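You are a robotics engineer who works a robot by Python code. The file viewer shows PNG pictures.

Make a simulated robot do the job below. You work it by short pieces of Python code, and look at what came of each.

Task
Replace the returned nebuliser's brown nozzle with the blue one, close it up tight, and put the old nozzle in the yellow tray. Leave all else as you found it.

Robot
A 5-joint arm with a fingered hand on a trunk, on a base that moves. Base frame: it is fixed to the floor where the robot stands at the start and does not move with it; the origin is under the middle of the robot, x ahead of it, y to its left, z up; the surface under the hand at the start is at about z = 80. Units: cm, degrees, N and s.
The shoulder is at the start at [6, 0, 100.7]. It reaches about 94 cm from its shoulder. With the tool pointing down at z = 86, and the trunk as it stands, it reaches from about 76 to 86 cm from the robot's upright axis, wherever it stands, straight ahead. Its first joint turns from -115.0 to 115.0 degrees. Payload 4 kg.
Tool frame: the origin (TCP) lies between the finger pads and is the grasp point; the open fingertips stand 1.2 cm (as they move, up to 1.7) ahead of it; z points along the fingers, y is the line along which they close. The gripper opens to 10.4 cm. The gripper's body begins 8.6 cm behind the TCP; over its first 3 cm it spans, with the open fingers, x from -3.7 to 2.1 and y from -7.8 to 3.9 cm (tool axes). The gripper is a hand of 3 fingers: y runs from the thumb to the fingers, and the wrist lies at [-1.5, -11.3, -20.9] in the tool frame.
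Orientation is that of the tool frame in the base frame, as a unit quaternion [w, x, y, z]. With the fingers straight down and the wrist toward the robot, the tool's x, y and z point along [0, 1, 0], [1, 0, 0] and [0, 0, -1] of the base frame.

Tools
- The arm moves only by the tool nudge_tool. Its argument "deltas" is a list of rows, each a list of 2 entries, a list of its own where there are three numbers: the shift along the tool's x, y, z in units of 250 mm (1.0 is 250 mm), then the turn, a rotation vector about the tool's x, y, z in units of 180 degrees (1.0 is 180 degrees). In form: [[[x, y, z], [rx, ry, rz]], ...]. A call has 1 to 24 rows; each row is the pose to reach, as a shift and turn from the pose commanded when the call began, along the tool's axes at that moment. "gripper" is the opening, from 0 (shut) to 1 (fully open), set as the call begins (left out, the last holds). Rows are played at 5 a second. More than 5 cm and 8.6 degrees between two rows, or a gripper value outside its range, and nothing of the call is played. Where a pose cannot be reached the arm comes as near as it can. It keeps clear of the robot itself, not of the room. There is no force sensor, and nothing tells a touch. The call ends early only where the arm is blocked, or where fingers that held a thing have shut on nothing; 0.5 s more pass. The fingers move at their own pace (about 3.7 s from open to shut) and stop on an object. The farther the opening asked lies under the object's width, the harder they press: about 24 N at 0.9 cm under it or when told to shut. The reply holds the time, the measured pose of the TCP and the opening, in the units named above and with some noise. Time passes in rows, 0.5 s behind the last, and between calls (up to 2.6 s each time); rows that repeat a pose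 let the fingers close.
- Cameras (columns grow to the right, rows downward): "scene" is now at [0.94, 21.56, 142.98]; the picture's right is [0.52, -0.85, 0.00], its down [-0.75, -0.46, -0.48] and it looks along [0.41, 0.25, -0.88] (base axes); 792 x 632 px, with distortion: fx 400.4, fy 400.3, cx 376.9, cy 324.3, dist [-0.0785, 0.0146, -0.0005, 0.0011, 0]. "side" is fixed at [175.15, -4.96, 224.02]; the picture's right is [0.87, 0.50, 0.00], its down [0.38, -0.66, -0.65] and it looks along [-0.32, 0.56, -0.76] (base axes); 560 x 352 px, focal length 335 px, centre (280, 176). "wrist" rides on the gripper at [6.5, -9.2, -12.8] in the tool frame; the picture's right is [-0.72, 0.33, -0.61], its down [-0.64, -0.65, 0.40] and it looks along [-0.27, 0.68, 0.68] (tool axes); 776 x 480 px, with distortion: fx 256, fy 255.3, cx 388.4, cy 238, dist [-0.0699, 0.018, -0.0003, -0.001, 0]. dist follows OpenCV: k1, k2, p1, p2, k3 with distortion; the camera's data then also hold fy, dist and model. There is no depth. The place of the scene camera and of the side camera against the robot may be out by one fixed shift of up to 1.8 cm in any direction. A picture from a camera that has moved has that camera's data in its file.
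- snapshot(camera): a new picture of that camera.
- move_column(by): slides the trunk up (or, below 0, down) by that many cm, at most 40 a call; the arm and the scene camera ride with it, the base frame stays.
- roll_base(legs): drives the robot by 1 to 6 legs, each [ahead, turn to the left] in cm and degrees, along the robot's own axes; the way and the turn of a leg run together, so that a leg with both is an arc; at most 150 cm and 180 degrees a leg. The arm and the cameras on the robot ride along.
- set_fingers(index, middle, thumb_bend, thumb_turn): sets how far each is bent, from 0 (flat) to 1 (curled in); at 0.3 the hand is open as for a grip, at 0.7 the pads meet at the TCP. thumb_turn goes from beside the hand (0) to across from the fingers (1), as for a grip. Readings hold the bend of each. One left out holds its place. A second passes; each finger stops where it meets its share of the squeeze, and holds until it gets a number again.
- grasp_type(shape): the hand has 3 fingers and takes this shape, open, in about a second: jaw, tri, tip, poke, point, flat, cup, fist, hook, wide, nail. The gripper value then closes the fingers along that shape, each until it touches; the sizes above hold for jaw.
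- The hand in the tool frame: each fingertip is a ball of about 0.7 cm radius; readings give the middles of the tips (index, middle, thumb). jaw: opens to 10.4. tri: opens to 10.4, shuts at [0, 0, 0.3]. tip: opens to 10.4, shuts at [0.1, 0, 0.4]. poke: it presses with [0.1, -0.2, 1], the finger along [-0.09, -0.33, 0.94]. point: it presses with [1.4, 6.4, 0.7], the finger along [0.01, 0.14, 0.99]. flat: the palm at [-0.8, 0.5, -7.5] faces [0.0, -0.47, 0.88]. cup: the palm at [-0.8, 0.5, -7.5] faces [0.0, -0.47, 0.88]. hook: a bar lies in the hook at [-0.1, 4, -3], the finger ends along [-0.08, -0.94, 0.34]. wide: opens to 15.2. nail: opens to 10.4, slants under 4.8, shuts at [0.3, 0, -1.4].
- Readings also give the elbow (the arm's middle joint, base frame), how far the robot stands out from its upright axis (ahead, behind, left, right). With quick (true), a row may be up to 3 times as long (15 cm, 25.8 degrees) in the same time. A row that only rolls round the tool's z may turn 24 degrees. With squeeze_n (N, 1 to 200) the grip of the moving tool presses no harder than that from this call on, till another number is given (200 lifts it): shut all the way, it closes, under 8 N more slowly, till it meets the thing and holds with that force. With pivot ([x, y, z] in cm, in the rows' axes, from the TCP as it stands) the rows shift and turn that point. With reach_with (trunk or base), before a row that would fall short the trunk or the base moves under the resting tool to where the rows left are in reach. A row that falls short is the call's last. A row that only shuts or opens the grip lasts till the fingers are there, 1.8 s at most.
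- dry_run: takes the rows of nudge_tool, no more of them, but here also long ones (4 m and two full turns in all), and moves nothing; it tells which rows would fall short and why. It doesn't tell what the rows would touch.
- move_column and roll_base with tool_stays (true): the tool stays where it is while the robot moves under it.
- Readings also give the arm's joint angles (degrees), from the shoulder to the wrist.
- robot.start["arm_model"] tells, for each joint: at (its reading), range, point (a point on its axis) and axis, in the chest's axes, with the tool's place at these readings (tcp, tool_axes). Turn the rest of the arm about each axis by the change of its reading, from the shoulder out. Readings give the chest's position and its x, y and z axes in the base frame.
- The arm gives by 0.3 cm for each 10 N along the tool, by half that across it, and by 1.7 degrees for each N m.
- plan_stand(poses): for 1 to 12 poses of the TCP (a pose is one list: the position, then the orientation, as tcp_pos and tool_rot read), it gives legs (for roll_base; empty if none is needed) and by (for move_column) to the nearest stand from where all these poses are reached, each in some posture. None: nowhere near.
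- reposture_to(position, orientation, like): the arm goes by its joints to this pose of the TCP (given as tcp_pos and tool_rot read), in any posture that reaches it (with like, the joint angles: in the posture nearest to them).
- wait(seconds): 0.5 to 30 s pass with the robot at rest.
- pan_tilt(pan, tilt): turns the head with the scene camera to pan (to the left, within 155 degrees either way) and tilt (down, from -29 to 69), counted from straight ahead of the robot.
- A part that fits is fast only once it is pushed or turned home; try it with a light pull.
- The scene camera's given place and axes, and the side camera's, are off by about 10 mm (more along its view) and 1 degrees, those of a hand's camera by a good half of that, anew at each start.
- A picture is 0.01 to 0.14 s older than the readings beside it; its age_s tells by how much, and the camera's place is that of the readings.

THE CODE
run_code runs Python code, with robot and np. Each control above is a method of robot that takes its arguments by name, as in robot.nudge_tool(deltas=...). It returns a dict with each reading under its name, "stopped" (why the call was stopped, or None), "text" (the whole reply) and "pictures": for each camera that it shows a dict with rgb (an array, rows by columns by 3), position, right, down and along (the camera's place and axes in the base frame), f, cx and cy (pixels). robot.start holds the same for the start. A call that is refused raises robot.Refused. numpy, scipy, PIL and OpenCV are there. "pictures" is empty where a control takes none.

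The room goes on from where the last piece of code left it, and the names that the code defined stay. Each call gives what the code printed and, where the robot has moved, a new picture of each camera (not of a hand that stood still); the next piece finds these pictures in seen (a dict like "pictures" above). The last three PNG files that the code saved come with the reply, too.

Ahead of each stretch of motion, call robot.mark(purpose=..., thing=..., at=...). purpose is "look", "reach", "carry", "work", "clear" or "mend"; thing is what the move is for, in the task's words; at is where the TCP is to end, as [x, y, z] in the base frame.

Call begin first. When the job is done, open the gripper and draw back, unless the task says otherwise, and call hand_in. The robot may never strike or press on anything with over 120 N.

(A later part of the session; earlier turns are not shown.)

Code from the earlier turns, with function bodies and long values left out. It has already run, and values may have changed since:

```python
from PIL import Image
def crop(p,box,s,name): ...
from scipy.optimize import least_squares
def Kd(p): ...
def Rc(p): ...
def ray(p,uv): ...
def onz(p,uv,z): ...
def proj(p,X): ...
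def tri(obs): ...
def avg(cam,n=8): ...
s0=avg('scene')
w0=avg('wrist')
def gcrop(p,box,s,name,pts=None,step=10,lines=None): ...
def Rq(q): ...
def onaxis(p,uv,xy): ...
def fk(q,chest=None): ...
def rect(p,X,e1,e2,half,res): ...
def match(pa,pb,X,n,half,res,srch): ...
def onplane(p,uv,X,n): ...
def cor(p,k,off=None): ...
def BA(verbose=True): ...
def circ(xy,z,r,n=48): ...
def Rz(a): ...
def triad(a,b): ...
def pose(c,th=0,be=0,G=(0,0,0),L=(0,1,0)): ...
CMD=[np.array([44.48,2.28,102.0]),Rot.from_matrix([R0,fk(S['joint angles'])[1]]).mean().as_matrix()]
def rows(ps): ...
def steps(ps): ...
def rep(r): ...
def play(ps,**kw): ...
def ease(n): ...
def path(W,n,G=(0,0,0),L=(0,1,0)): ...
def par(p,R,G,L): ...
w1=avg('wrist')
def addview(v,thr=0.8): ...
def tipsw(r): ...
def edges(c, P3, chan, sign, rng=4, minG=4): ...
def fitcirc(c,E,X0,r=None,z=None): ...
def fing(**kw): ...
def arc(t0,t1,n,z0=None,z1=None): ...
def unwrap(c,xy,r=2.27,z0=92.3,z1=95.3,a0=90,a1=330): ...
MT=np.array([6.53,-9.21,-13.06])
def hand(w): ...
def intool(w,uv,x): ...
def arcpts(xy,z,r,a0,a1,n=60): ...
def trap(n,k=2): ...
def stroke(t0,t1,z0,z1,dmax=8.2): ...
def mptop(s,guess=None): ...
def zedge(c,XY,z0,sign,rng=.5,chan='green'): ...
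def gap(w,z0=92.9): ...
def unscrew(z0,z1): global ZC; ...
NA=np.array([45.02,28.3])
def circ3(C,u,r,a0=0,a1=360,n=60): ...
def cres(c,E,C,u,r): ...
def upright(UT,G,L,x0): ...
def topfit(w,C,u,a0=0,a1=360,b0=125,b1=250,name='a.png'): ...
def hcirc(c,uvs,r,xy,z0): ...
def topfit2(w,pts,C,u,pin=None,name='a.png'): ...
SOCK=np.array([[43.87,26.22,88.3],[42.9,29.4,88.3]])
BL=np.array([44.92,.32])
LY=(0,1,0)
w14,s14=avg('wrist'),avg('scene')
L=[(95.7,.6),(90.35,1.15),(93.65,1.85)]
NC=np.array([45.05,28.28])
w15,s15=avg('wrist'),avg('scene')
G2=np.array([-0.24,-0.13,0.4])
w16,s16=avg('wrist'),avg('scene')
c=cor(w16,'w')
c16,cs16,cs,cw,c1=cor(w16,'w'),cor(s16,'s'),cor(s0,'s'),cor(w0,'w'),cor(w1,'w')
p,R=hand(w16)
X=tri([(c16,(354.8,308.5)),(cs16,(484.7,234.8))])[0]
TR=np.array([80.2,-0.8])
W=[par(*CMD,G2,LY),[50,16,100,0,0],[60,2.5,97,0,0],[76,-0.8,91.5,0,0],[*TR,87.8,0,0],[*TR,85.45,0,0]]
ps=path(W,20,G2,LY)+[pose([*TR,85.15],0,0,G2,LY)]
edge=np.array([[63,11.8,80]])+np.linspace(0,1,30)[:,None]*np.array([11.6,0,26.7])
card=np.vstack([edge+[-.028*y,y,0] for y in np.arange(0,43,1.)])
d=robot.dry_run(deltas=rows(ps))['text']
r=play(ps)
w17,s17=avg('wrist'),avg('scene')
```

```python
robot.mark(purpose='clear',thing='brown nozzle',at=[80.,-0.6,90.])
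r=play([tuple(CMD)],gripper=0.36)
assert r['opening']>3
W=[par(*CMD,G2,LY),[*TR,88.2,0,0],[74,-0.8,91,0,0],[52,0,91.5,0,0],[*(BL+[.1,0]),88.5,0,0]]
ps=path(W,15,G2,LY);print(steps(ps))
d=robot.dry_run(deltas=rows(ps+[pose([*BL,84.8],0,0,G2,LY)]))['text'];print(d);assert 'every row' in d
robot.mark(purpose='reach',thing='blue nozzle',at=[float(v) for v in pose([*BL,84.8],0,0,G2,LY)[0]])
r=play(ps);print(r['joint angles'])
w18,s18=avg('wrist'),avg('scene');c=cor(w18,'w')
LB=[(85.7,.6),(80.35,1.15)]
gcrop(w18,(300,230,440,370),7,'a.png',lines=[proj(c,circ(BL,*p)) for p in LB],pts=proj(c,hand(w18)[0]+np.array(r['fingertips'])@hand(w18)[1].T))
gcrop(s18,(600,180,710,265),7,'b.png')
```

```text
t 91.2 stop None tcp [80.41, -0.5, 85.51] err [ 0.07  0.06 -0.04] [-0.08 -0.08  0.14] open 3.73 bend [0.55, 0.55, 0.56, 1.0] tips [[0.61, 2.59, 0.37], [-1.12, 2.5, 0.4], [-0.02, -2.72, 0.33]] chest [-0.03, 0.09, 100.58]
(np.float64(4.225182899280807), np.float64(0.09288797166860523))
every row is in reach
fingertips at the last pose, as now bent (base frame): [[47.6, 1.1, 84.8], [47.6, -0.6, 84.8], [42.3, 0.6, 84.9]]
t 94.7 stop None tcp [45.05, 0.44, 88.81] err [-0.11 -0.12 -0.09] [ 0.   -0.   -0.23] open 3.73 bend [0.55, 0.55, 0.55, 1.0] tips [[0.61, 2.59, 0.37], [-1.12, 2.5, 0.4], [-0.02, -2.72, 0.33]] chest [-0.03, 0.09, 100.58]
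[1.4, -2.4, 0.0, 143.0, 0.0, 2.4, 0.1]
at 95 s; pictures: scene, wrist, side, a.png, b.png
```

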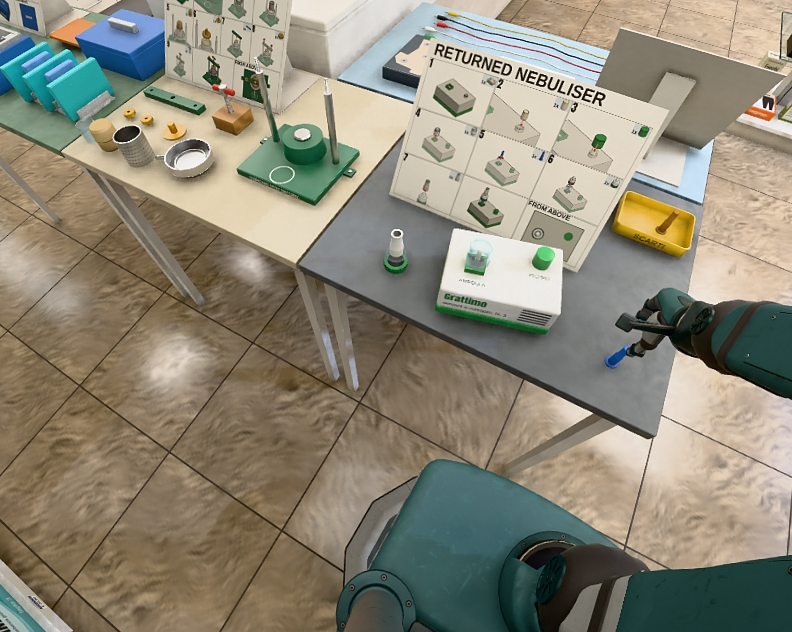

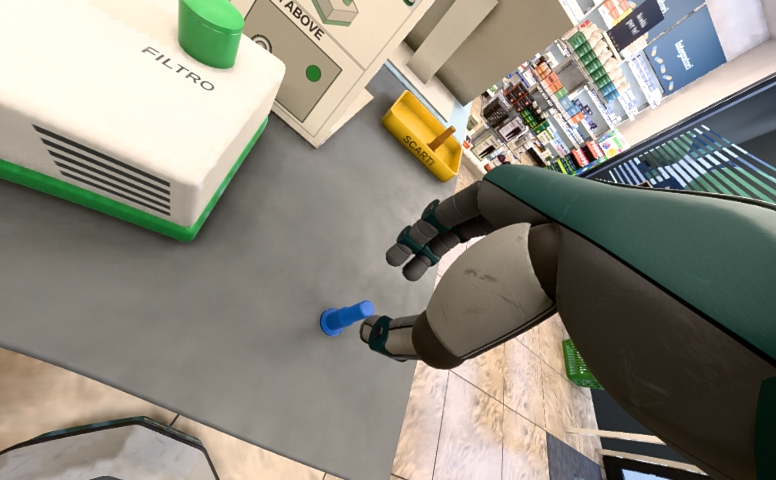

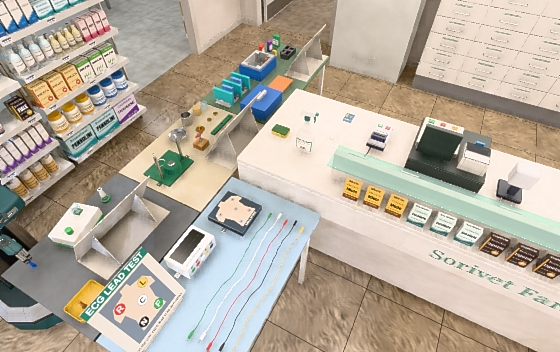

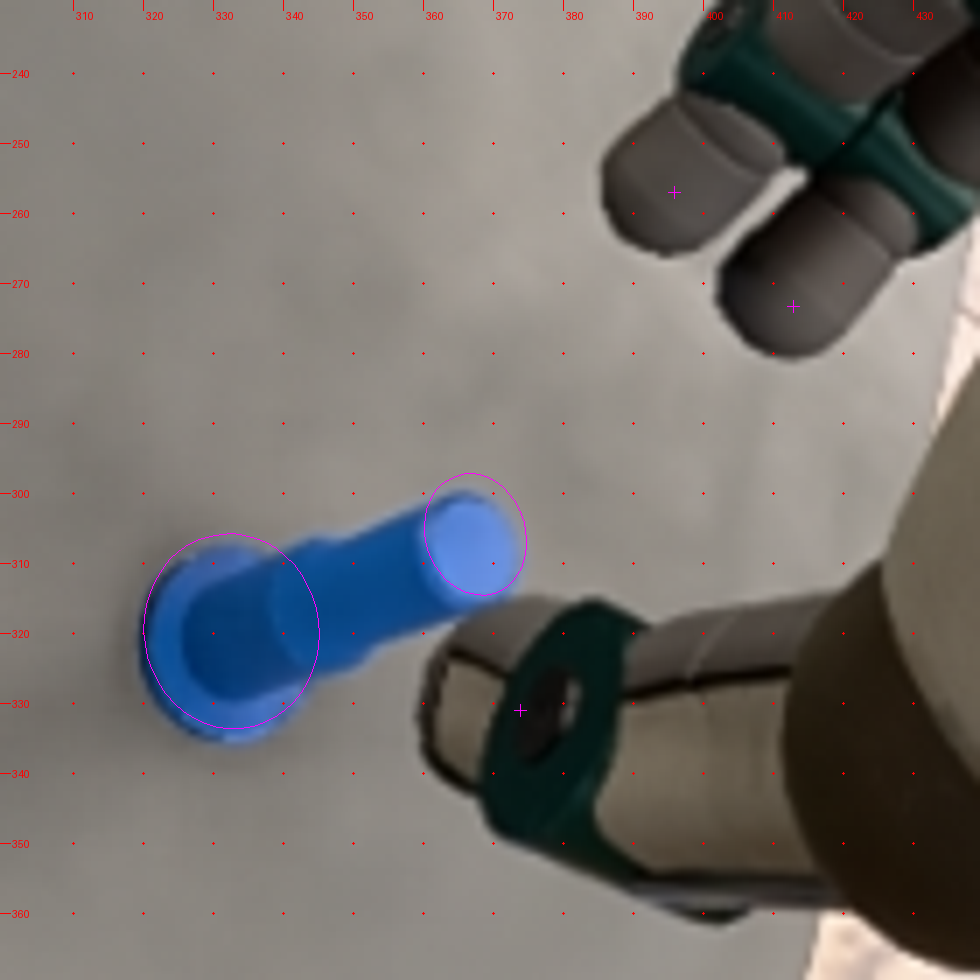

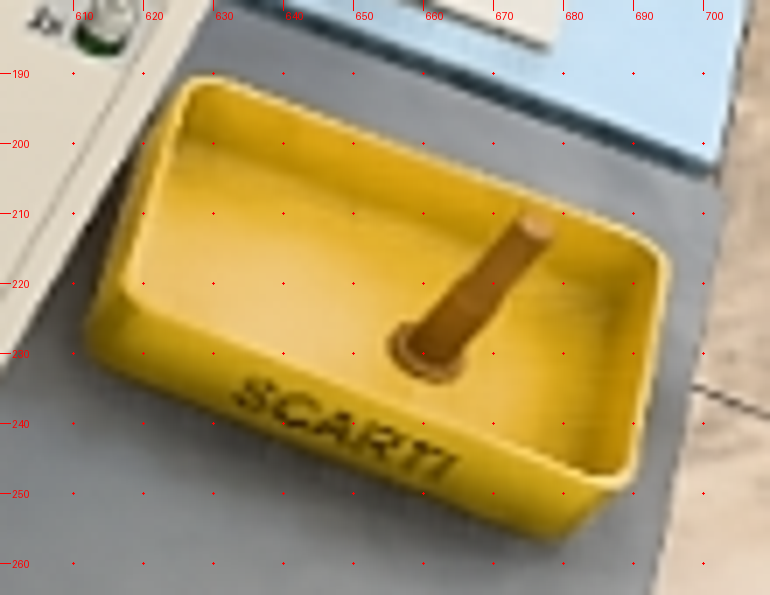

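```python
p,R=hand(w18);c=cor(w18,'w')
t1=R.T@(onz(c,(366.6,308.3),85.7)-p);t2=R.T@(onz(c,(332.4,321.3),80.35)-p);print(t1,t2,p-CMD[0])
BC=(CMD[0]+CMD[1]@((t1+t2)/2))[:2];print(BC)
G3=np.array([-0.25,0.03,0.4])
ps=path([par(*CMD,G3,LY),[*BC,84.85,0,0]],5,G3,LY)
r=play(ps,squeeze_n=9)
w19,s19=avg('wrist'),avg('scene')
r=play([ps[-1]],gripper=0);print(r['chest axes'])
w20,s20=avg('wrist'),avg('scene')
Image.fromarray(np.vstack([i['rgb'][250:350,300:450] for i in (w19,w20)])).resize((900,1200),Image.BICUBIC).save('b.png')
Image.fromarray(np.hstack([i['rgb'][320:380,595:655] for i in (s19,s20)])).resize((1200,600),Image.BICUBIC).save('c.png')
```

```text
[-0.18 -0.44  2.96] [-0.22 -0.41  8.31] [-0.   -0.08 -0.24]
[44.73  0.36]
t 96.0 stop None tcp [44.76, 0.59, 85.32] err [ 0.06 -0.03  0.07] [ 0.17 -0.   -0.14] open 3.73 bend [0.55, 0.55, 0.55, 1.0] tips [[0.61, 2.59, 0.37], [-1.12, 2.5, 0.4], [-0.02, -2.72, 0.33]] chest [-0.03, 0.09, 100.58]
t 97.9 stop None tcp [44.76, 0.59, 85.34] err [ 0.06 -0.03  0.09] [ 0.17 -0.   -0.14] open 0.47 bend [0.71, 0.68, 0.67, 1.0] tips [[0.61, 0.32, 0.28], [-1.08, 0.97, 0.38], [0.0, -1.08, 0.3]] chest [-0.04, 0.09, 100.58]
[[1.0, 0.0, 0.0], [0.0, 1.0, -0.0001], [0.0, 0.0001, 1.0]]
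at 98 s; pictures: scene, wrist, side, b.png, c.png
```

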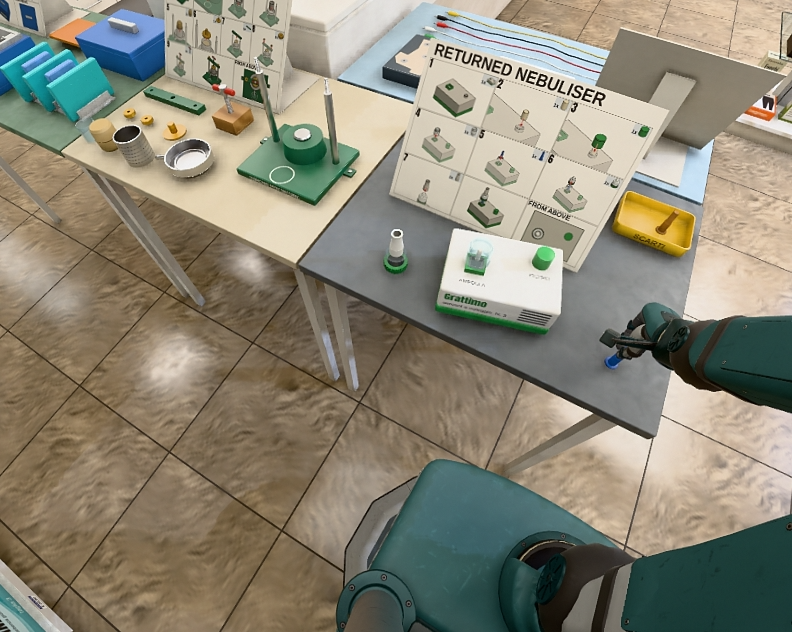

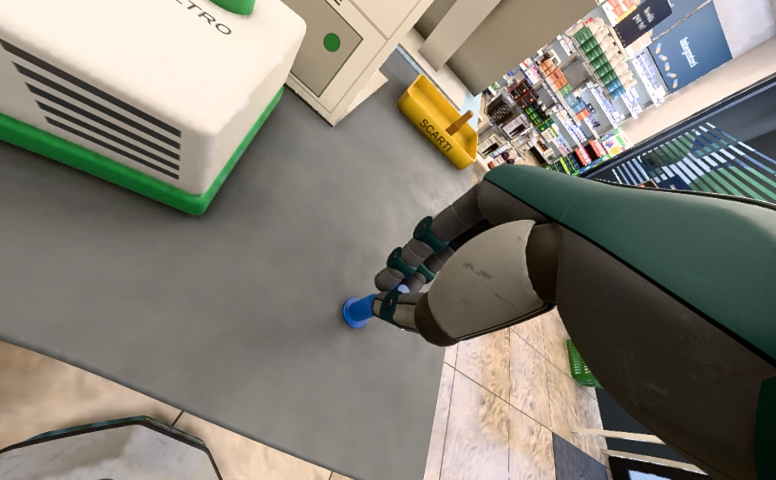

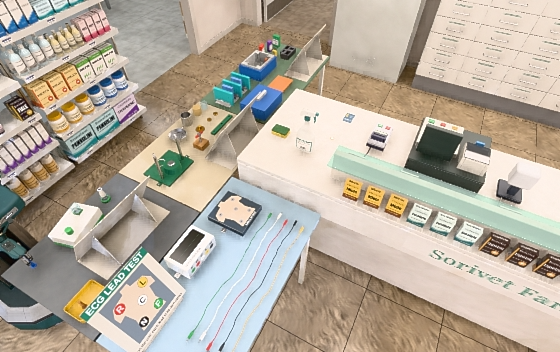

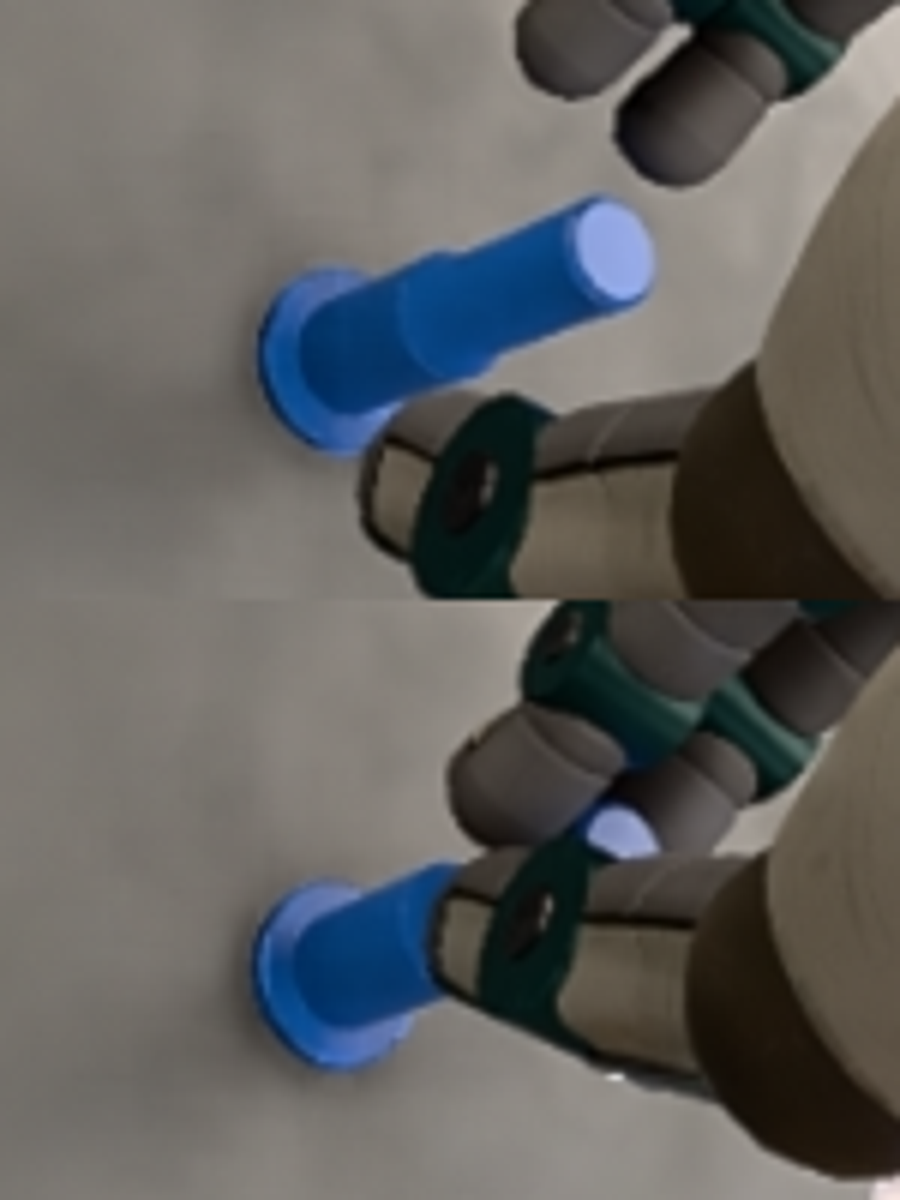

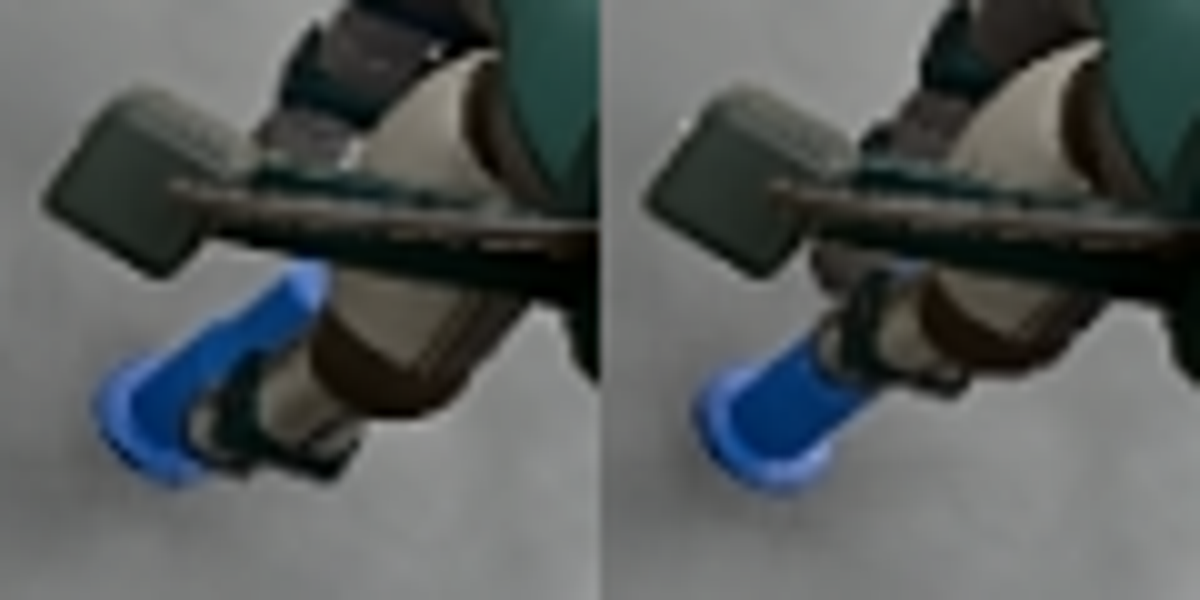

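```python
W=[par(*CMD,G3,LY),[44.8,0.8,90,0,0],[45,9,97.5,0,0],[45,22,100.3,0,0],[*NC,99.3,0,0]]
ps=path(W,15,G3,LY);print(steps(ps))
robot.mark(purpose='carry',thing='blue nozzle',at=[float(v) for v in pose([*NC,94.8],0,0,G3,LY)[0]])
r=play(ps)
w21,s21=avg('wrist'),avg('scene')
def flange(w,zt,uv0,chan='blue',a0=0,a1=360):
    p,R=hand(w);c=cor(w,'w');u=-R[:,2];C=onplane(c,uv0,p+R[:,2]*zt,u)
    for it in range(3):
        P3=circ3(C,u,1.17,a0,a1);E=edges(c,P3,chan,-1,2.5,8);E=E[E[:,0]<uv0[0]+4];D=np.array([ray(c,e)[1] for e in E])
        x=least_squares(lambda x:cres(c,D,p+R@np.r_[x,zt],u,1.17)/.02,(R.T@(C-p))[:2],loss='soft_l1').x;C=p+R@np.r_[x,zt]
    return np.r_[x,zt],proj(c,C)[0]
for w in(w19,w20,w21): print(flange(w,5.0,(356,311)))
def sockfit(w,uvs):
    c=cor(w,'w');return np.mean([onz(c,uv,88.3)-X for uv,X in zip(uvs,SOCK)],0)
c=cor(w21,'w');print(hand(w21)[0]-CMD[0])
gcrop(w21,(280,260,430,370),8,'a.png',lines=[proj(c,circ([44.96,28.26],*p)) for p in [(93.65,1.85),(92.35,.38)]],pts=proj(c,SOCK))
gcrop(s21,(455,205,515,285),12,'c.png',lines=[proj(cor(s21,'s'),circ([44.96,28.24],94.7,1.17))])
Image.fromarray(np.vstack([i['rgb'][250:350,300:450] for i in (w20,w21)])).resize((900,1200),Image.BICUBIC).save('b.png')
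```

```text
(np.float64(3.844411879419698), np.float64(4.824237655220899))
t 101.4 stop None tcp [44.6, 28.45, 99.74] err [-0.28 -0.02  0.04] [-0.15 -0.05  0.2 ] open 0.37 bend [0.71, 0.68, 0.68, 1.0] tips [[0.61, 0.32, 0.28], [-1.08, 0.97, 0.38], [0.08, -0.99, 0.26]] chest [-0.05, 0.09, 100.58]
(array([-0.39,  0.12,  5.  ]), array([356.94, 309.27]))
(array([-0.41, -0.08,  5.  ]), array([356.02, 311.63]))
(array([-0.45, -0.09,  5.  ]), array([356.33, 312.02]))
[-0.1  -0.23  0.1 ]
at 101 s; pictures: scene, wrist, side, a.png, c.png, b.png
```

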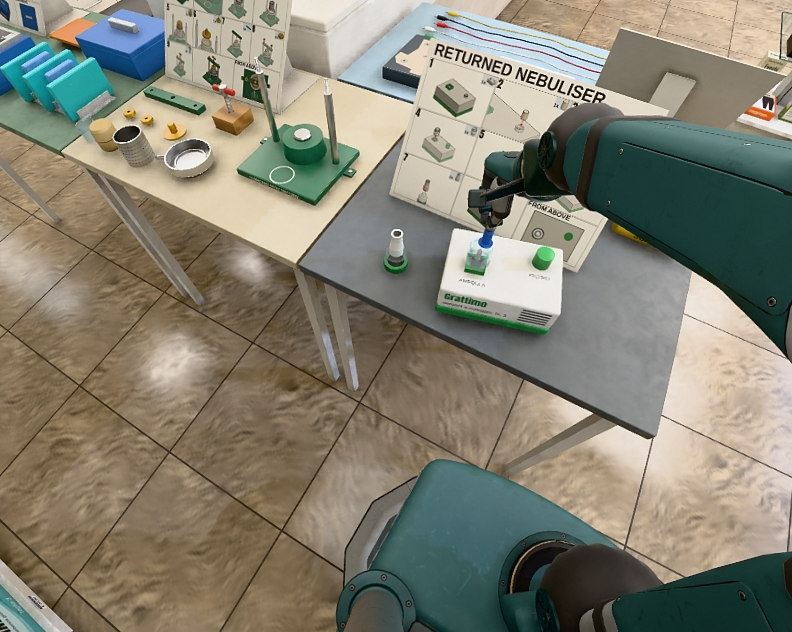

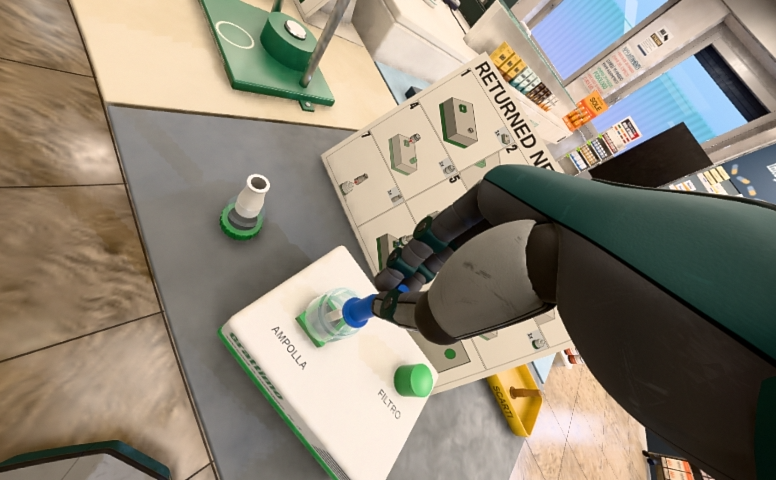

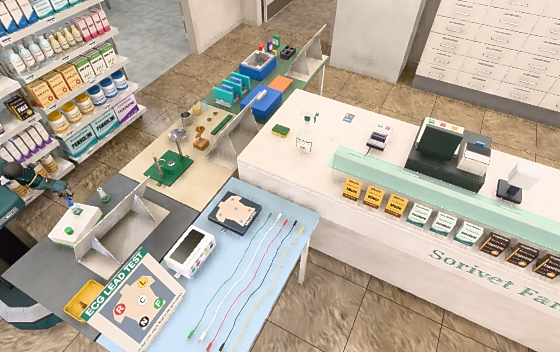

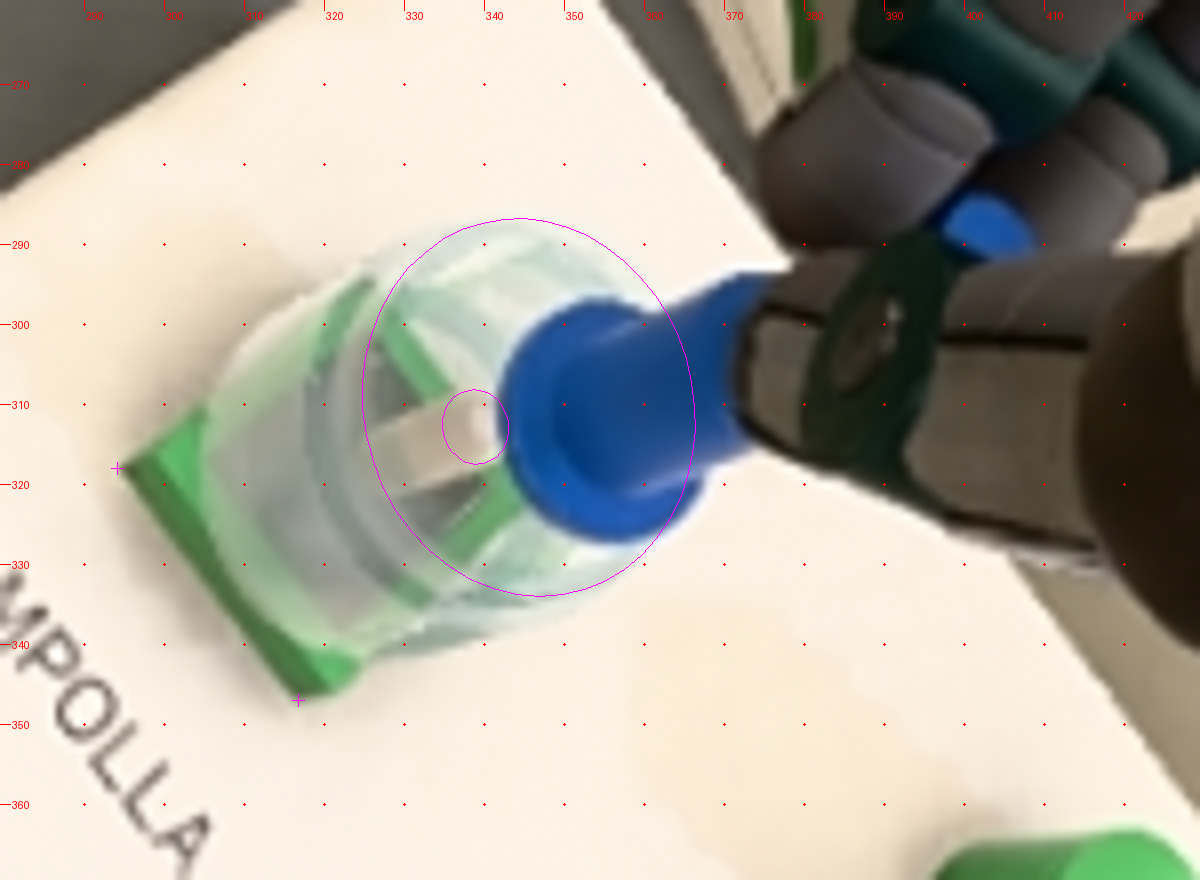

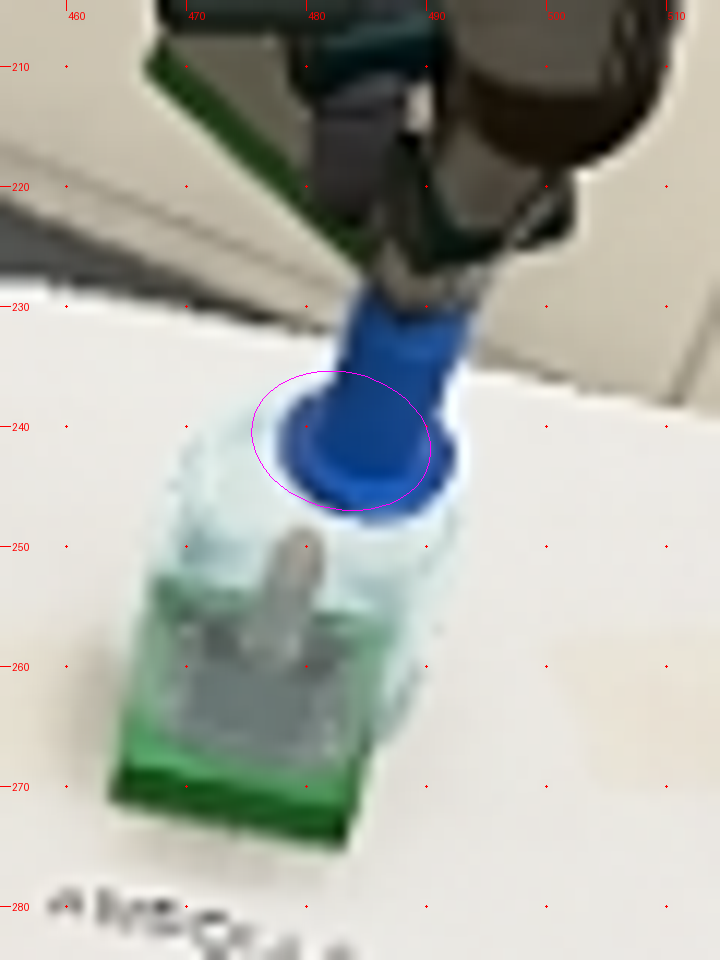

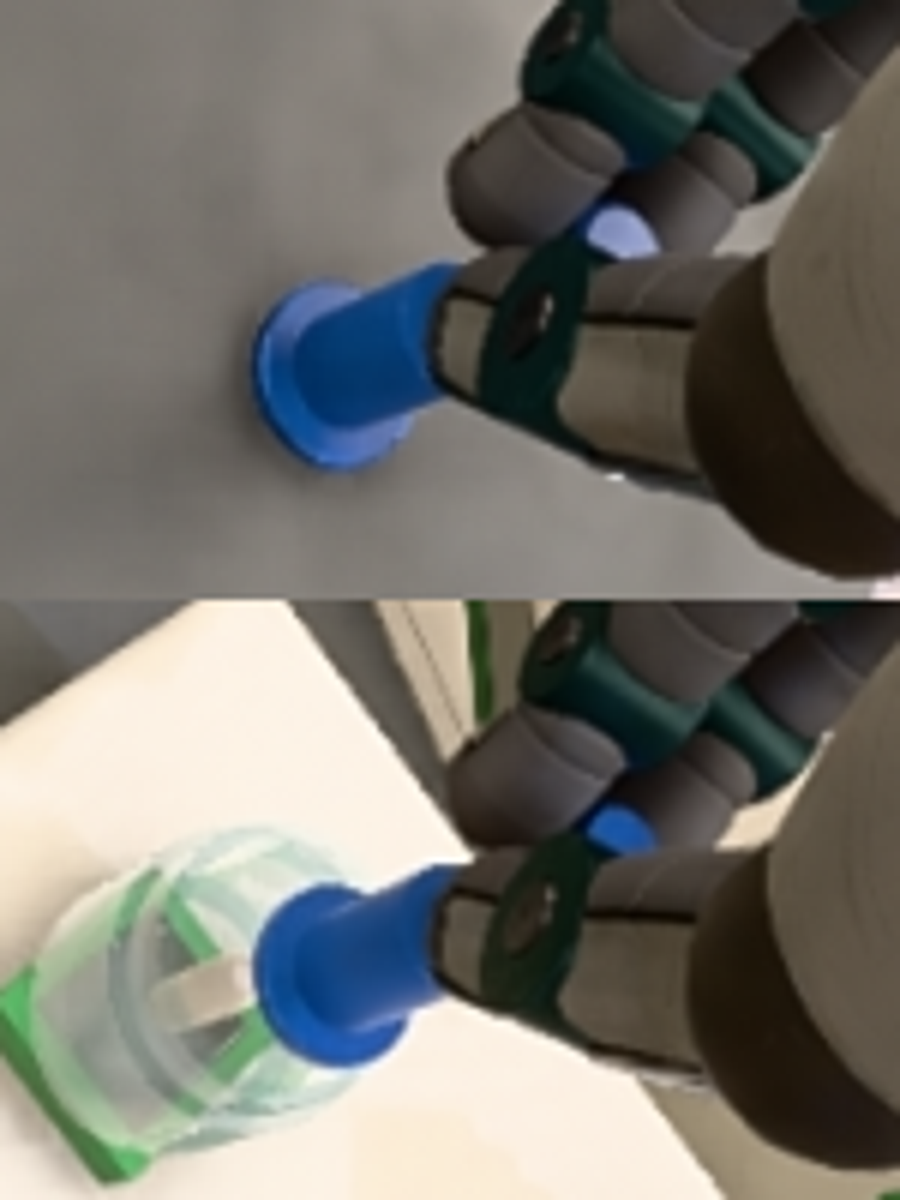

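```python
def sflange(s,z,xy):
    c=cor(s,'s');x=np.array(xy,float)
    for it in range(3):
        E=edges(c,arcpts(x,z,1.2,75,305),'blue',-1,2.5,8);D=np.array([ray(c,e)[1] for e in E])
        x=least_squares(lambda x:cres(c,D,np.r_[x,z],np.array([0,0,1.]),1.2)/.03,x,loss='soft_l1').x
    return x
print('axis by scene',onz(cor(s14,'s'),(483.9,237),95.7),onz(cor(s0,'s'),(493.74,208.04),101.8),onz(cor(s21,'s'),(479.5,250.3),92.5))
print('flange by scene',sflange(s21,94.65,[45,27.9]))
d14=sockfit(w14,[(321.5,348.7),(298.4,318.7)]);d21=sockfit(w21,[(317,346.8),(294.7,318)]);d16=sockfit(w16,[(310.7,351.6),(288.7,322.8)]);d15=sockfit(w15,[(340.7,342.8),(314.6,308.7)])
print(d14,d15,d16,d21)
ax=onz(cor(w14,'w'),(368.2,302.5),95.7)-d14;print('axis by wrist',ax,onz(cor(w16,'w'),(333.3,317.8),92.5)-d16)
p,R=hand(w21);print('flange by wrist',p+R@np.array([-.45,-.09,5])-d21)
print('top in tool',R.T@(onplane(cor(w21,'w'),(402.8,291.5),p+R[:,2]*-.42,R[:,2])-p))
p,R=hand(w19);print('top in tool before',R.T@(onplane(cor(w19,'w'),(402,291.3),p+R[:,2]*-.42,R[:,2])-p))
```

```text
axis by scene [44.94 28.3  95.7 ] [ 45.1   28.26 101.8 ] [44.86 28.29 92.5 ]
flange by scene [45.14 27.92]
[-0.06 -0.01  0.  ] [-0.16 -0.11  0.  ] [-0.1  -0.01  0.  ] [0.03 0.   0.  ]
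axis by wrist [45.02 28.32 95.7 ] [44.97 28.24 92.5 ]
flange by wrist [44.93 27.82 94.8 ]
top in tool [-0.4   0.1  -0.42]
top in tool before [-0.35  0.07 -0.42]
at 101 s; pictures: none, as the robot has not moved
```

```python
GF=np.array([-.45,-.1,5.2]);a=par(*CMD,GF,LY);print(a)
FX=a[:2]+[-.03,.42]
ps=path([a,[*FX,93.6,0,-2.5],[*FX,92.85,0,-2.5]],4,GF,LY)
r=play(ps);print(r['chest axes'])
w22,s22=avg('wrist'),avg('scene');c=cor(w22,'w')
f22=flange(w22,5.0,(356,311));print(f22,'scene',sflange(s22,93.05,[45,28.2]))
gcrop(w22,(280,260,430,370),8,'a.png',lines=[proj(c,circ([45.0,28.28],*p)) for p in [(93.65,1.85),(93.05,1.17)]],pts=proj(c,SOCK))
gcrop(s22,(455,205,515,285),12,'c.png',lines=[proj(cor(s22,'s'),circ([44.9,28.29],93.05,1.2))])
```

```text
[45.06 28.04 94.5  -0.   -0.  ]
t 102.5 stop None tcp [44.61, 28.67, 98.27] err [-0.05 -0.09  0.22] [ 0.23  0.03 -0.03] open 0.17 bend [0.71, 0.68, 0.68, 1.0] tips [[0.61, 0.32, 0.28], [-1.11, 0.92, 0.39], [0.08, -0.99, 0.26]] chest [-0.03, 0.09, 100.58]
[[1.0, 0.0, -0.0001], [0.0, 1.0, -0.0002], [0.0001, 0.0002, 1.0]]
(array([-0.53, -0.17,  5.  ]), array([356.78, 313.44])) scene [45.18 28.29]
at 103 s; pictures: scene, wrist, side, a.png, c.png
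```

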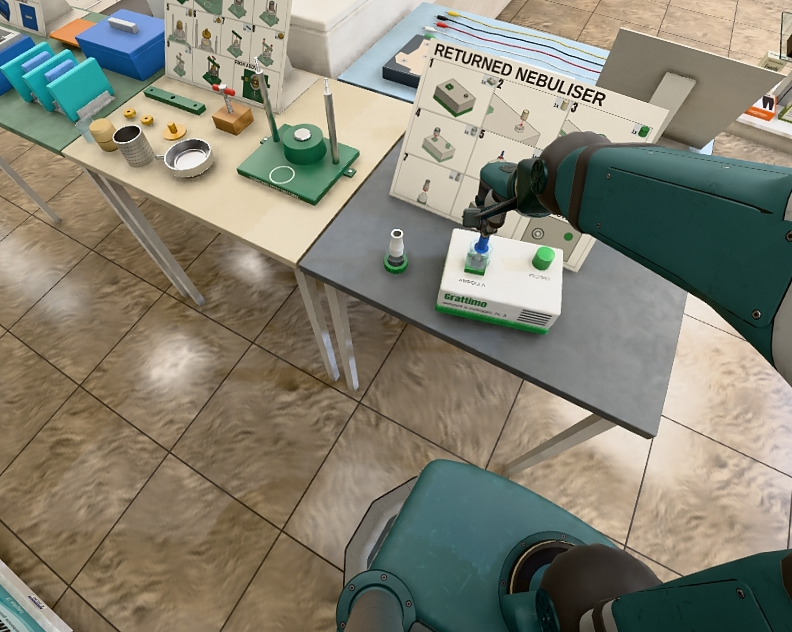

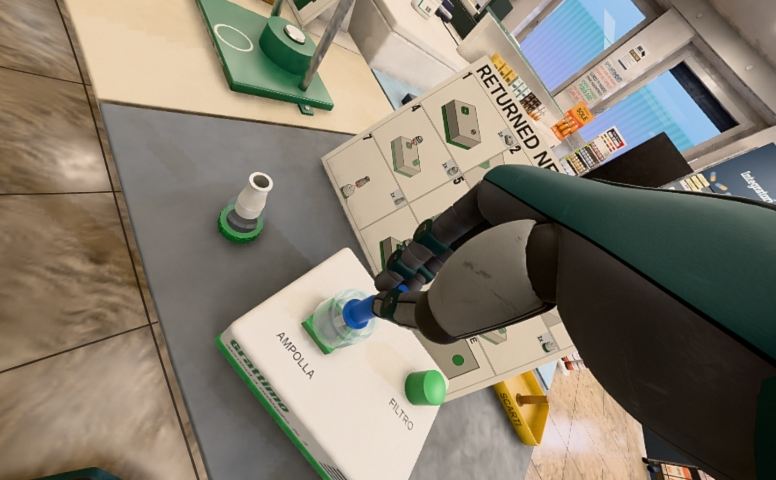

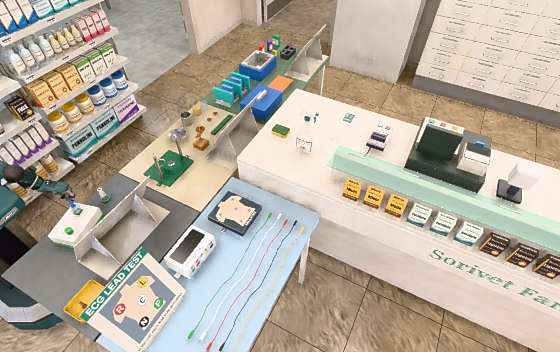

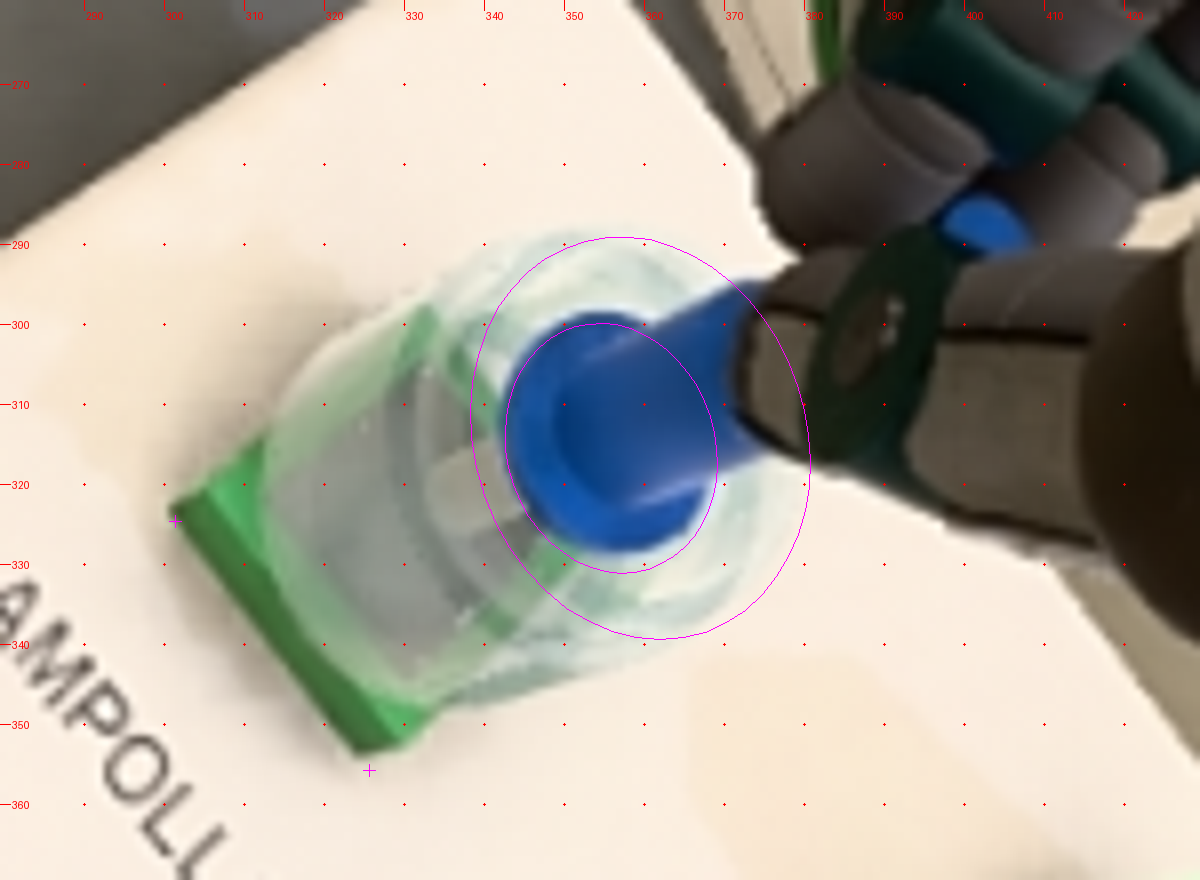

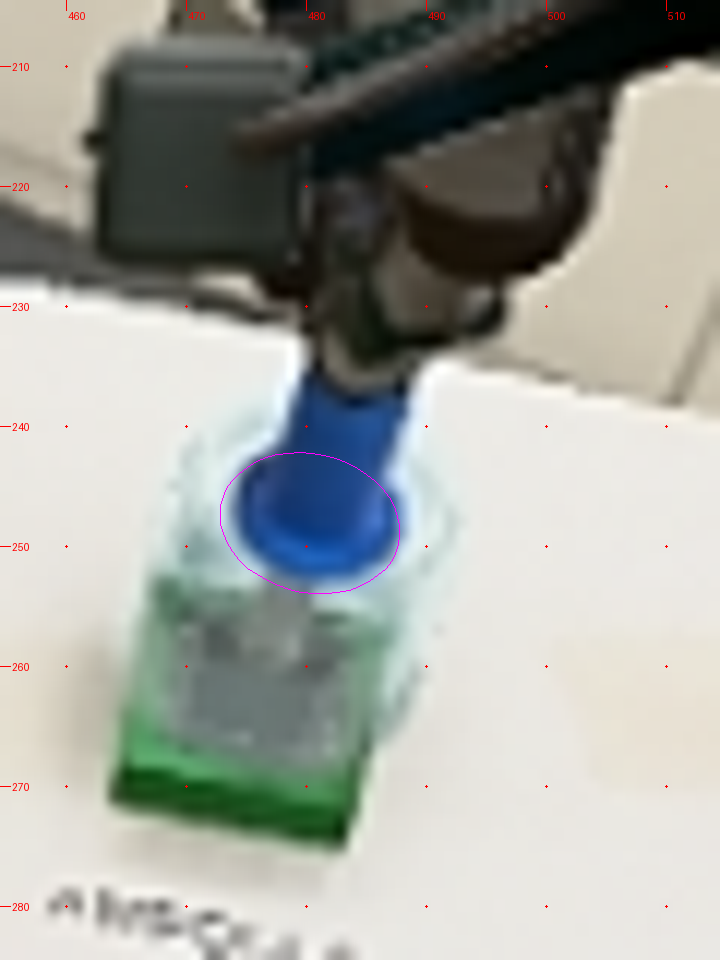

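```python
FX=FX+[-.05,.02]
r=play([pose([*FX,z],0,-2.5,GF,LY) for z in(92.6,92.3,92.0,91.7)]);print(r['chest axes'])
w23,s23=avg('wrist'),avg('scene');c=cor(w23,'w')
Image.fromarray(np.vstack([i['rgb'][260:360,290:440] for i in (w22,w23)])).resize((900,1200),Image.BICUBIC).save('b.png')
gcrop(s23,(455,205,515,285),12,'c.png',lines=[proj(cor(s23,'s'),circ([44.95,28.29],91.95,1.2))])
```

```text
t 103.6 stop None tcp [44.59, 28.72, 96.94] err [-0.02 -0.06  0.04] [ 0.13  0.08 -0.18] open 0.29 bend [0.71, 0.68, 0.68, 1.0] tips [[0.61, 0.32, 0.28], [-1.11, 0.95, 0.46], [0.08, -0.99, 0.26]] chest [-0.04, 0.09, 100.58]
[[1.0, 0.0, 0.0], [0.0, 1.0, -0.0001], [0.0, 0.0001, 1.0]]
at 104 s; pictures: scene, wrist, side, b.png, c.png
```

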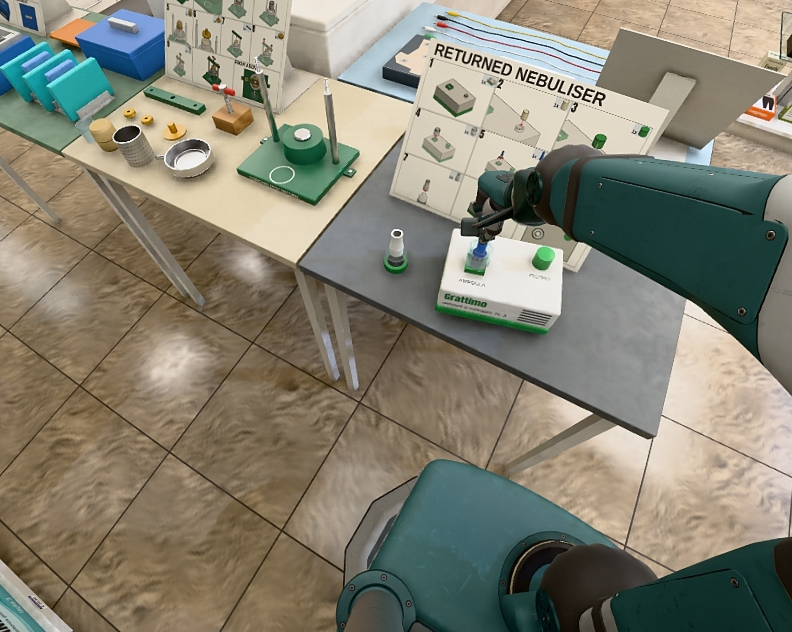

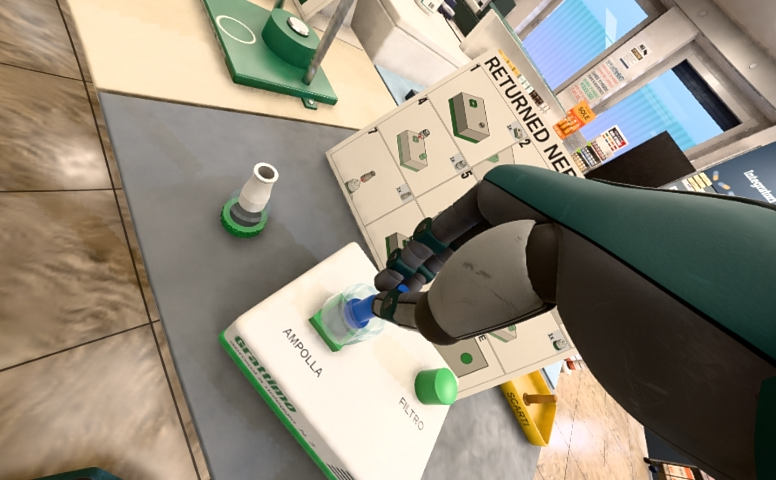

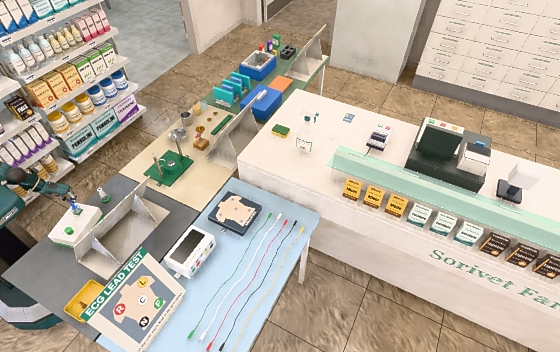

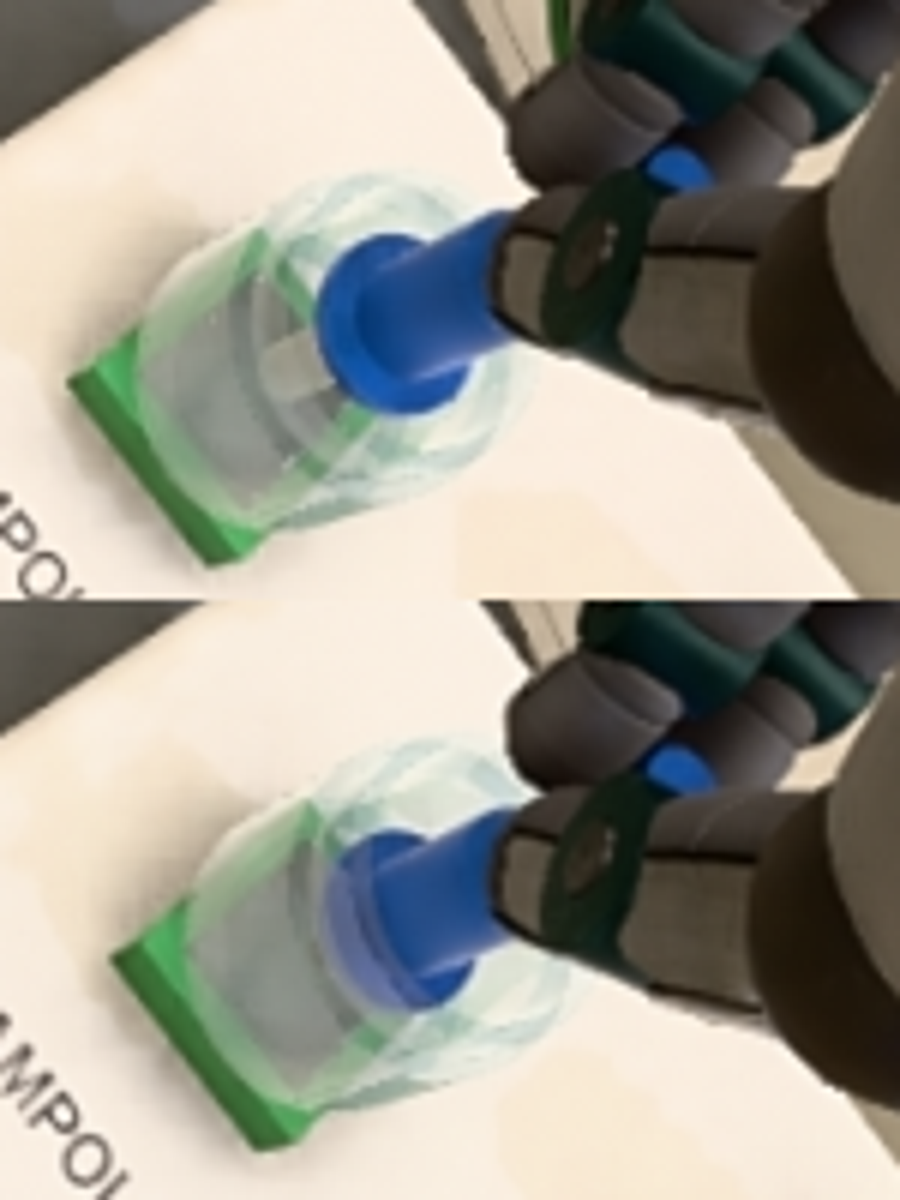

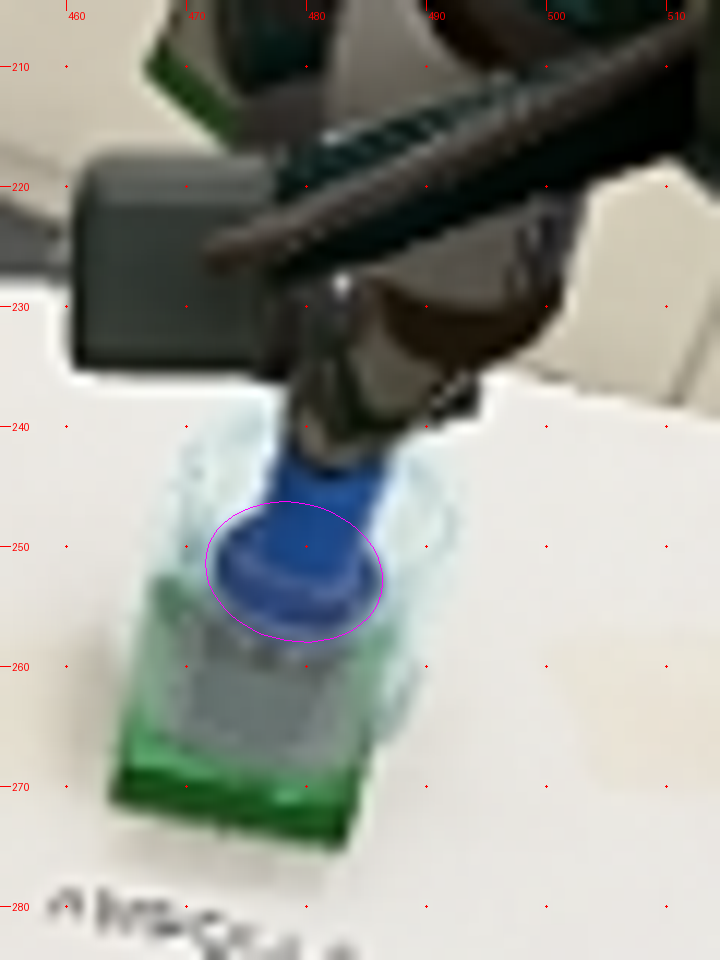

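```python
robot.mark(purpose='work',thing='blue nozzle',at=[float(v) for v in pose([*FX,89.8],0,-2.5,GF,LY)[0]])
r=play([pose([*FX,z],0,-2.5,GF,LY) for z in(91.3,90.8,90.4,90.1,89.9,89.8)]);print(r['chest axes'])
w24,s24=avg('wrist'),avg('scene');c=cor(w24,'w')
Image.fromarray(np.vstack([i['rgb'][260:360,290:440] for i in (w15,w24)])).resize((900,1200),Image.BICUBIC).save('b.png')
Image.fromarray(np.hstack([i['rgb'][225:285,455:505] for i in (s14,s24)])).resize((1200,720),Image.BICUBIC).save('c.png')
```

```text
t 104.9 stop None tcp [44.61, 28.74, 95.22] err [-0.   -0.04  0.22] [ 0.28 -0.13 -0.08] open 0.32 bend [0.71, 0.68, 0.68, 1.0] tips [[0.46, 0.32, 0.36], [-1.14, 0.86, 0.43], [0.08, -0.99, 0.26]] chest [-0.07, 0.08, 100.59]
[[1.0, 0.0, 0.0003], [0.0, 1.0, 0.0001], [-0.0003, -0.0001, 1.0]]
at 105 s; pictures: scene, wrist, side, b.png, c.png
```

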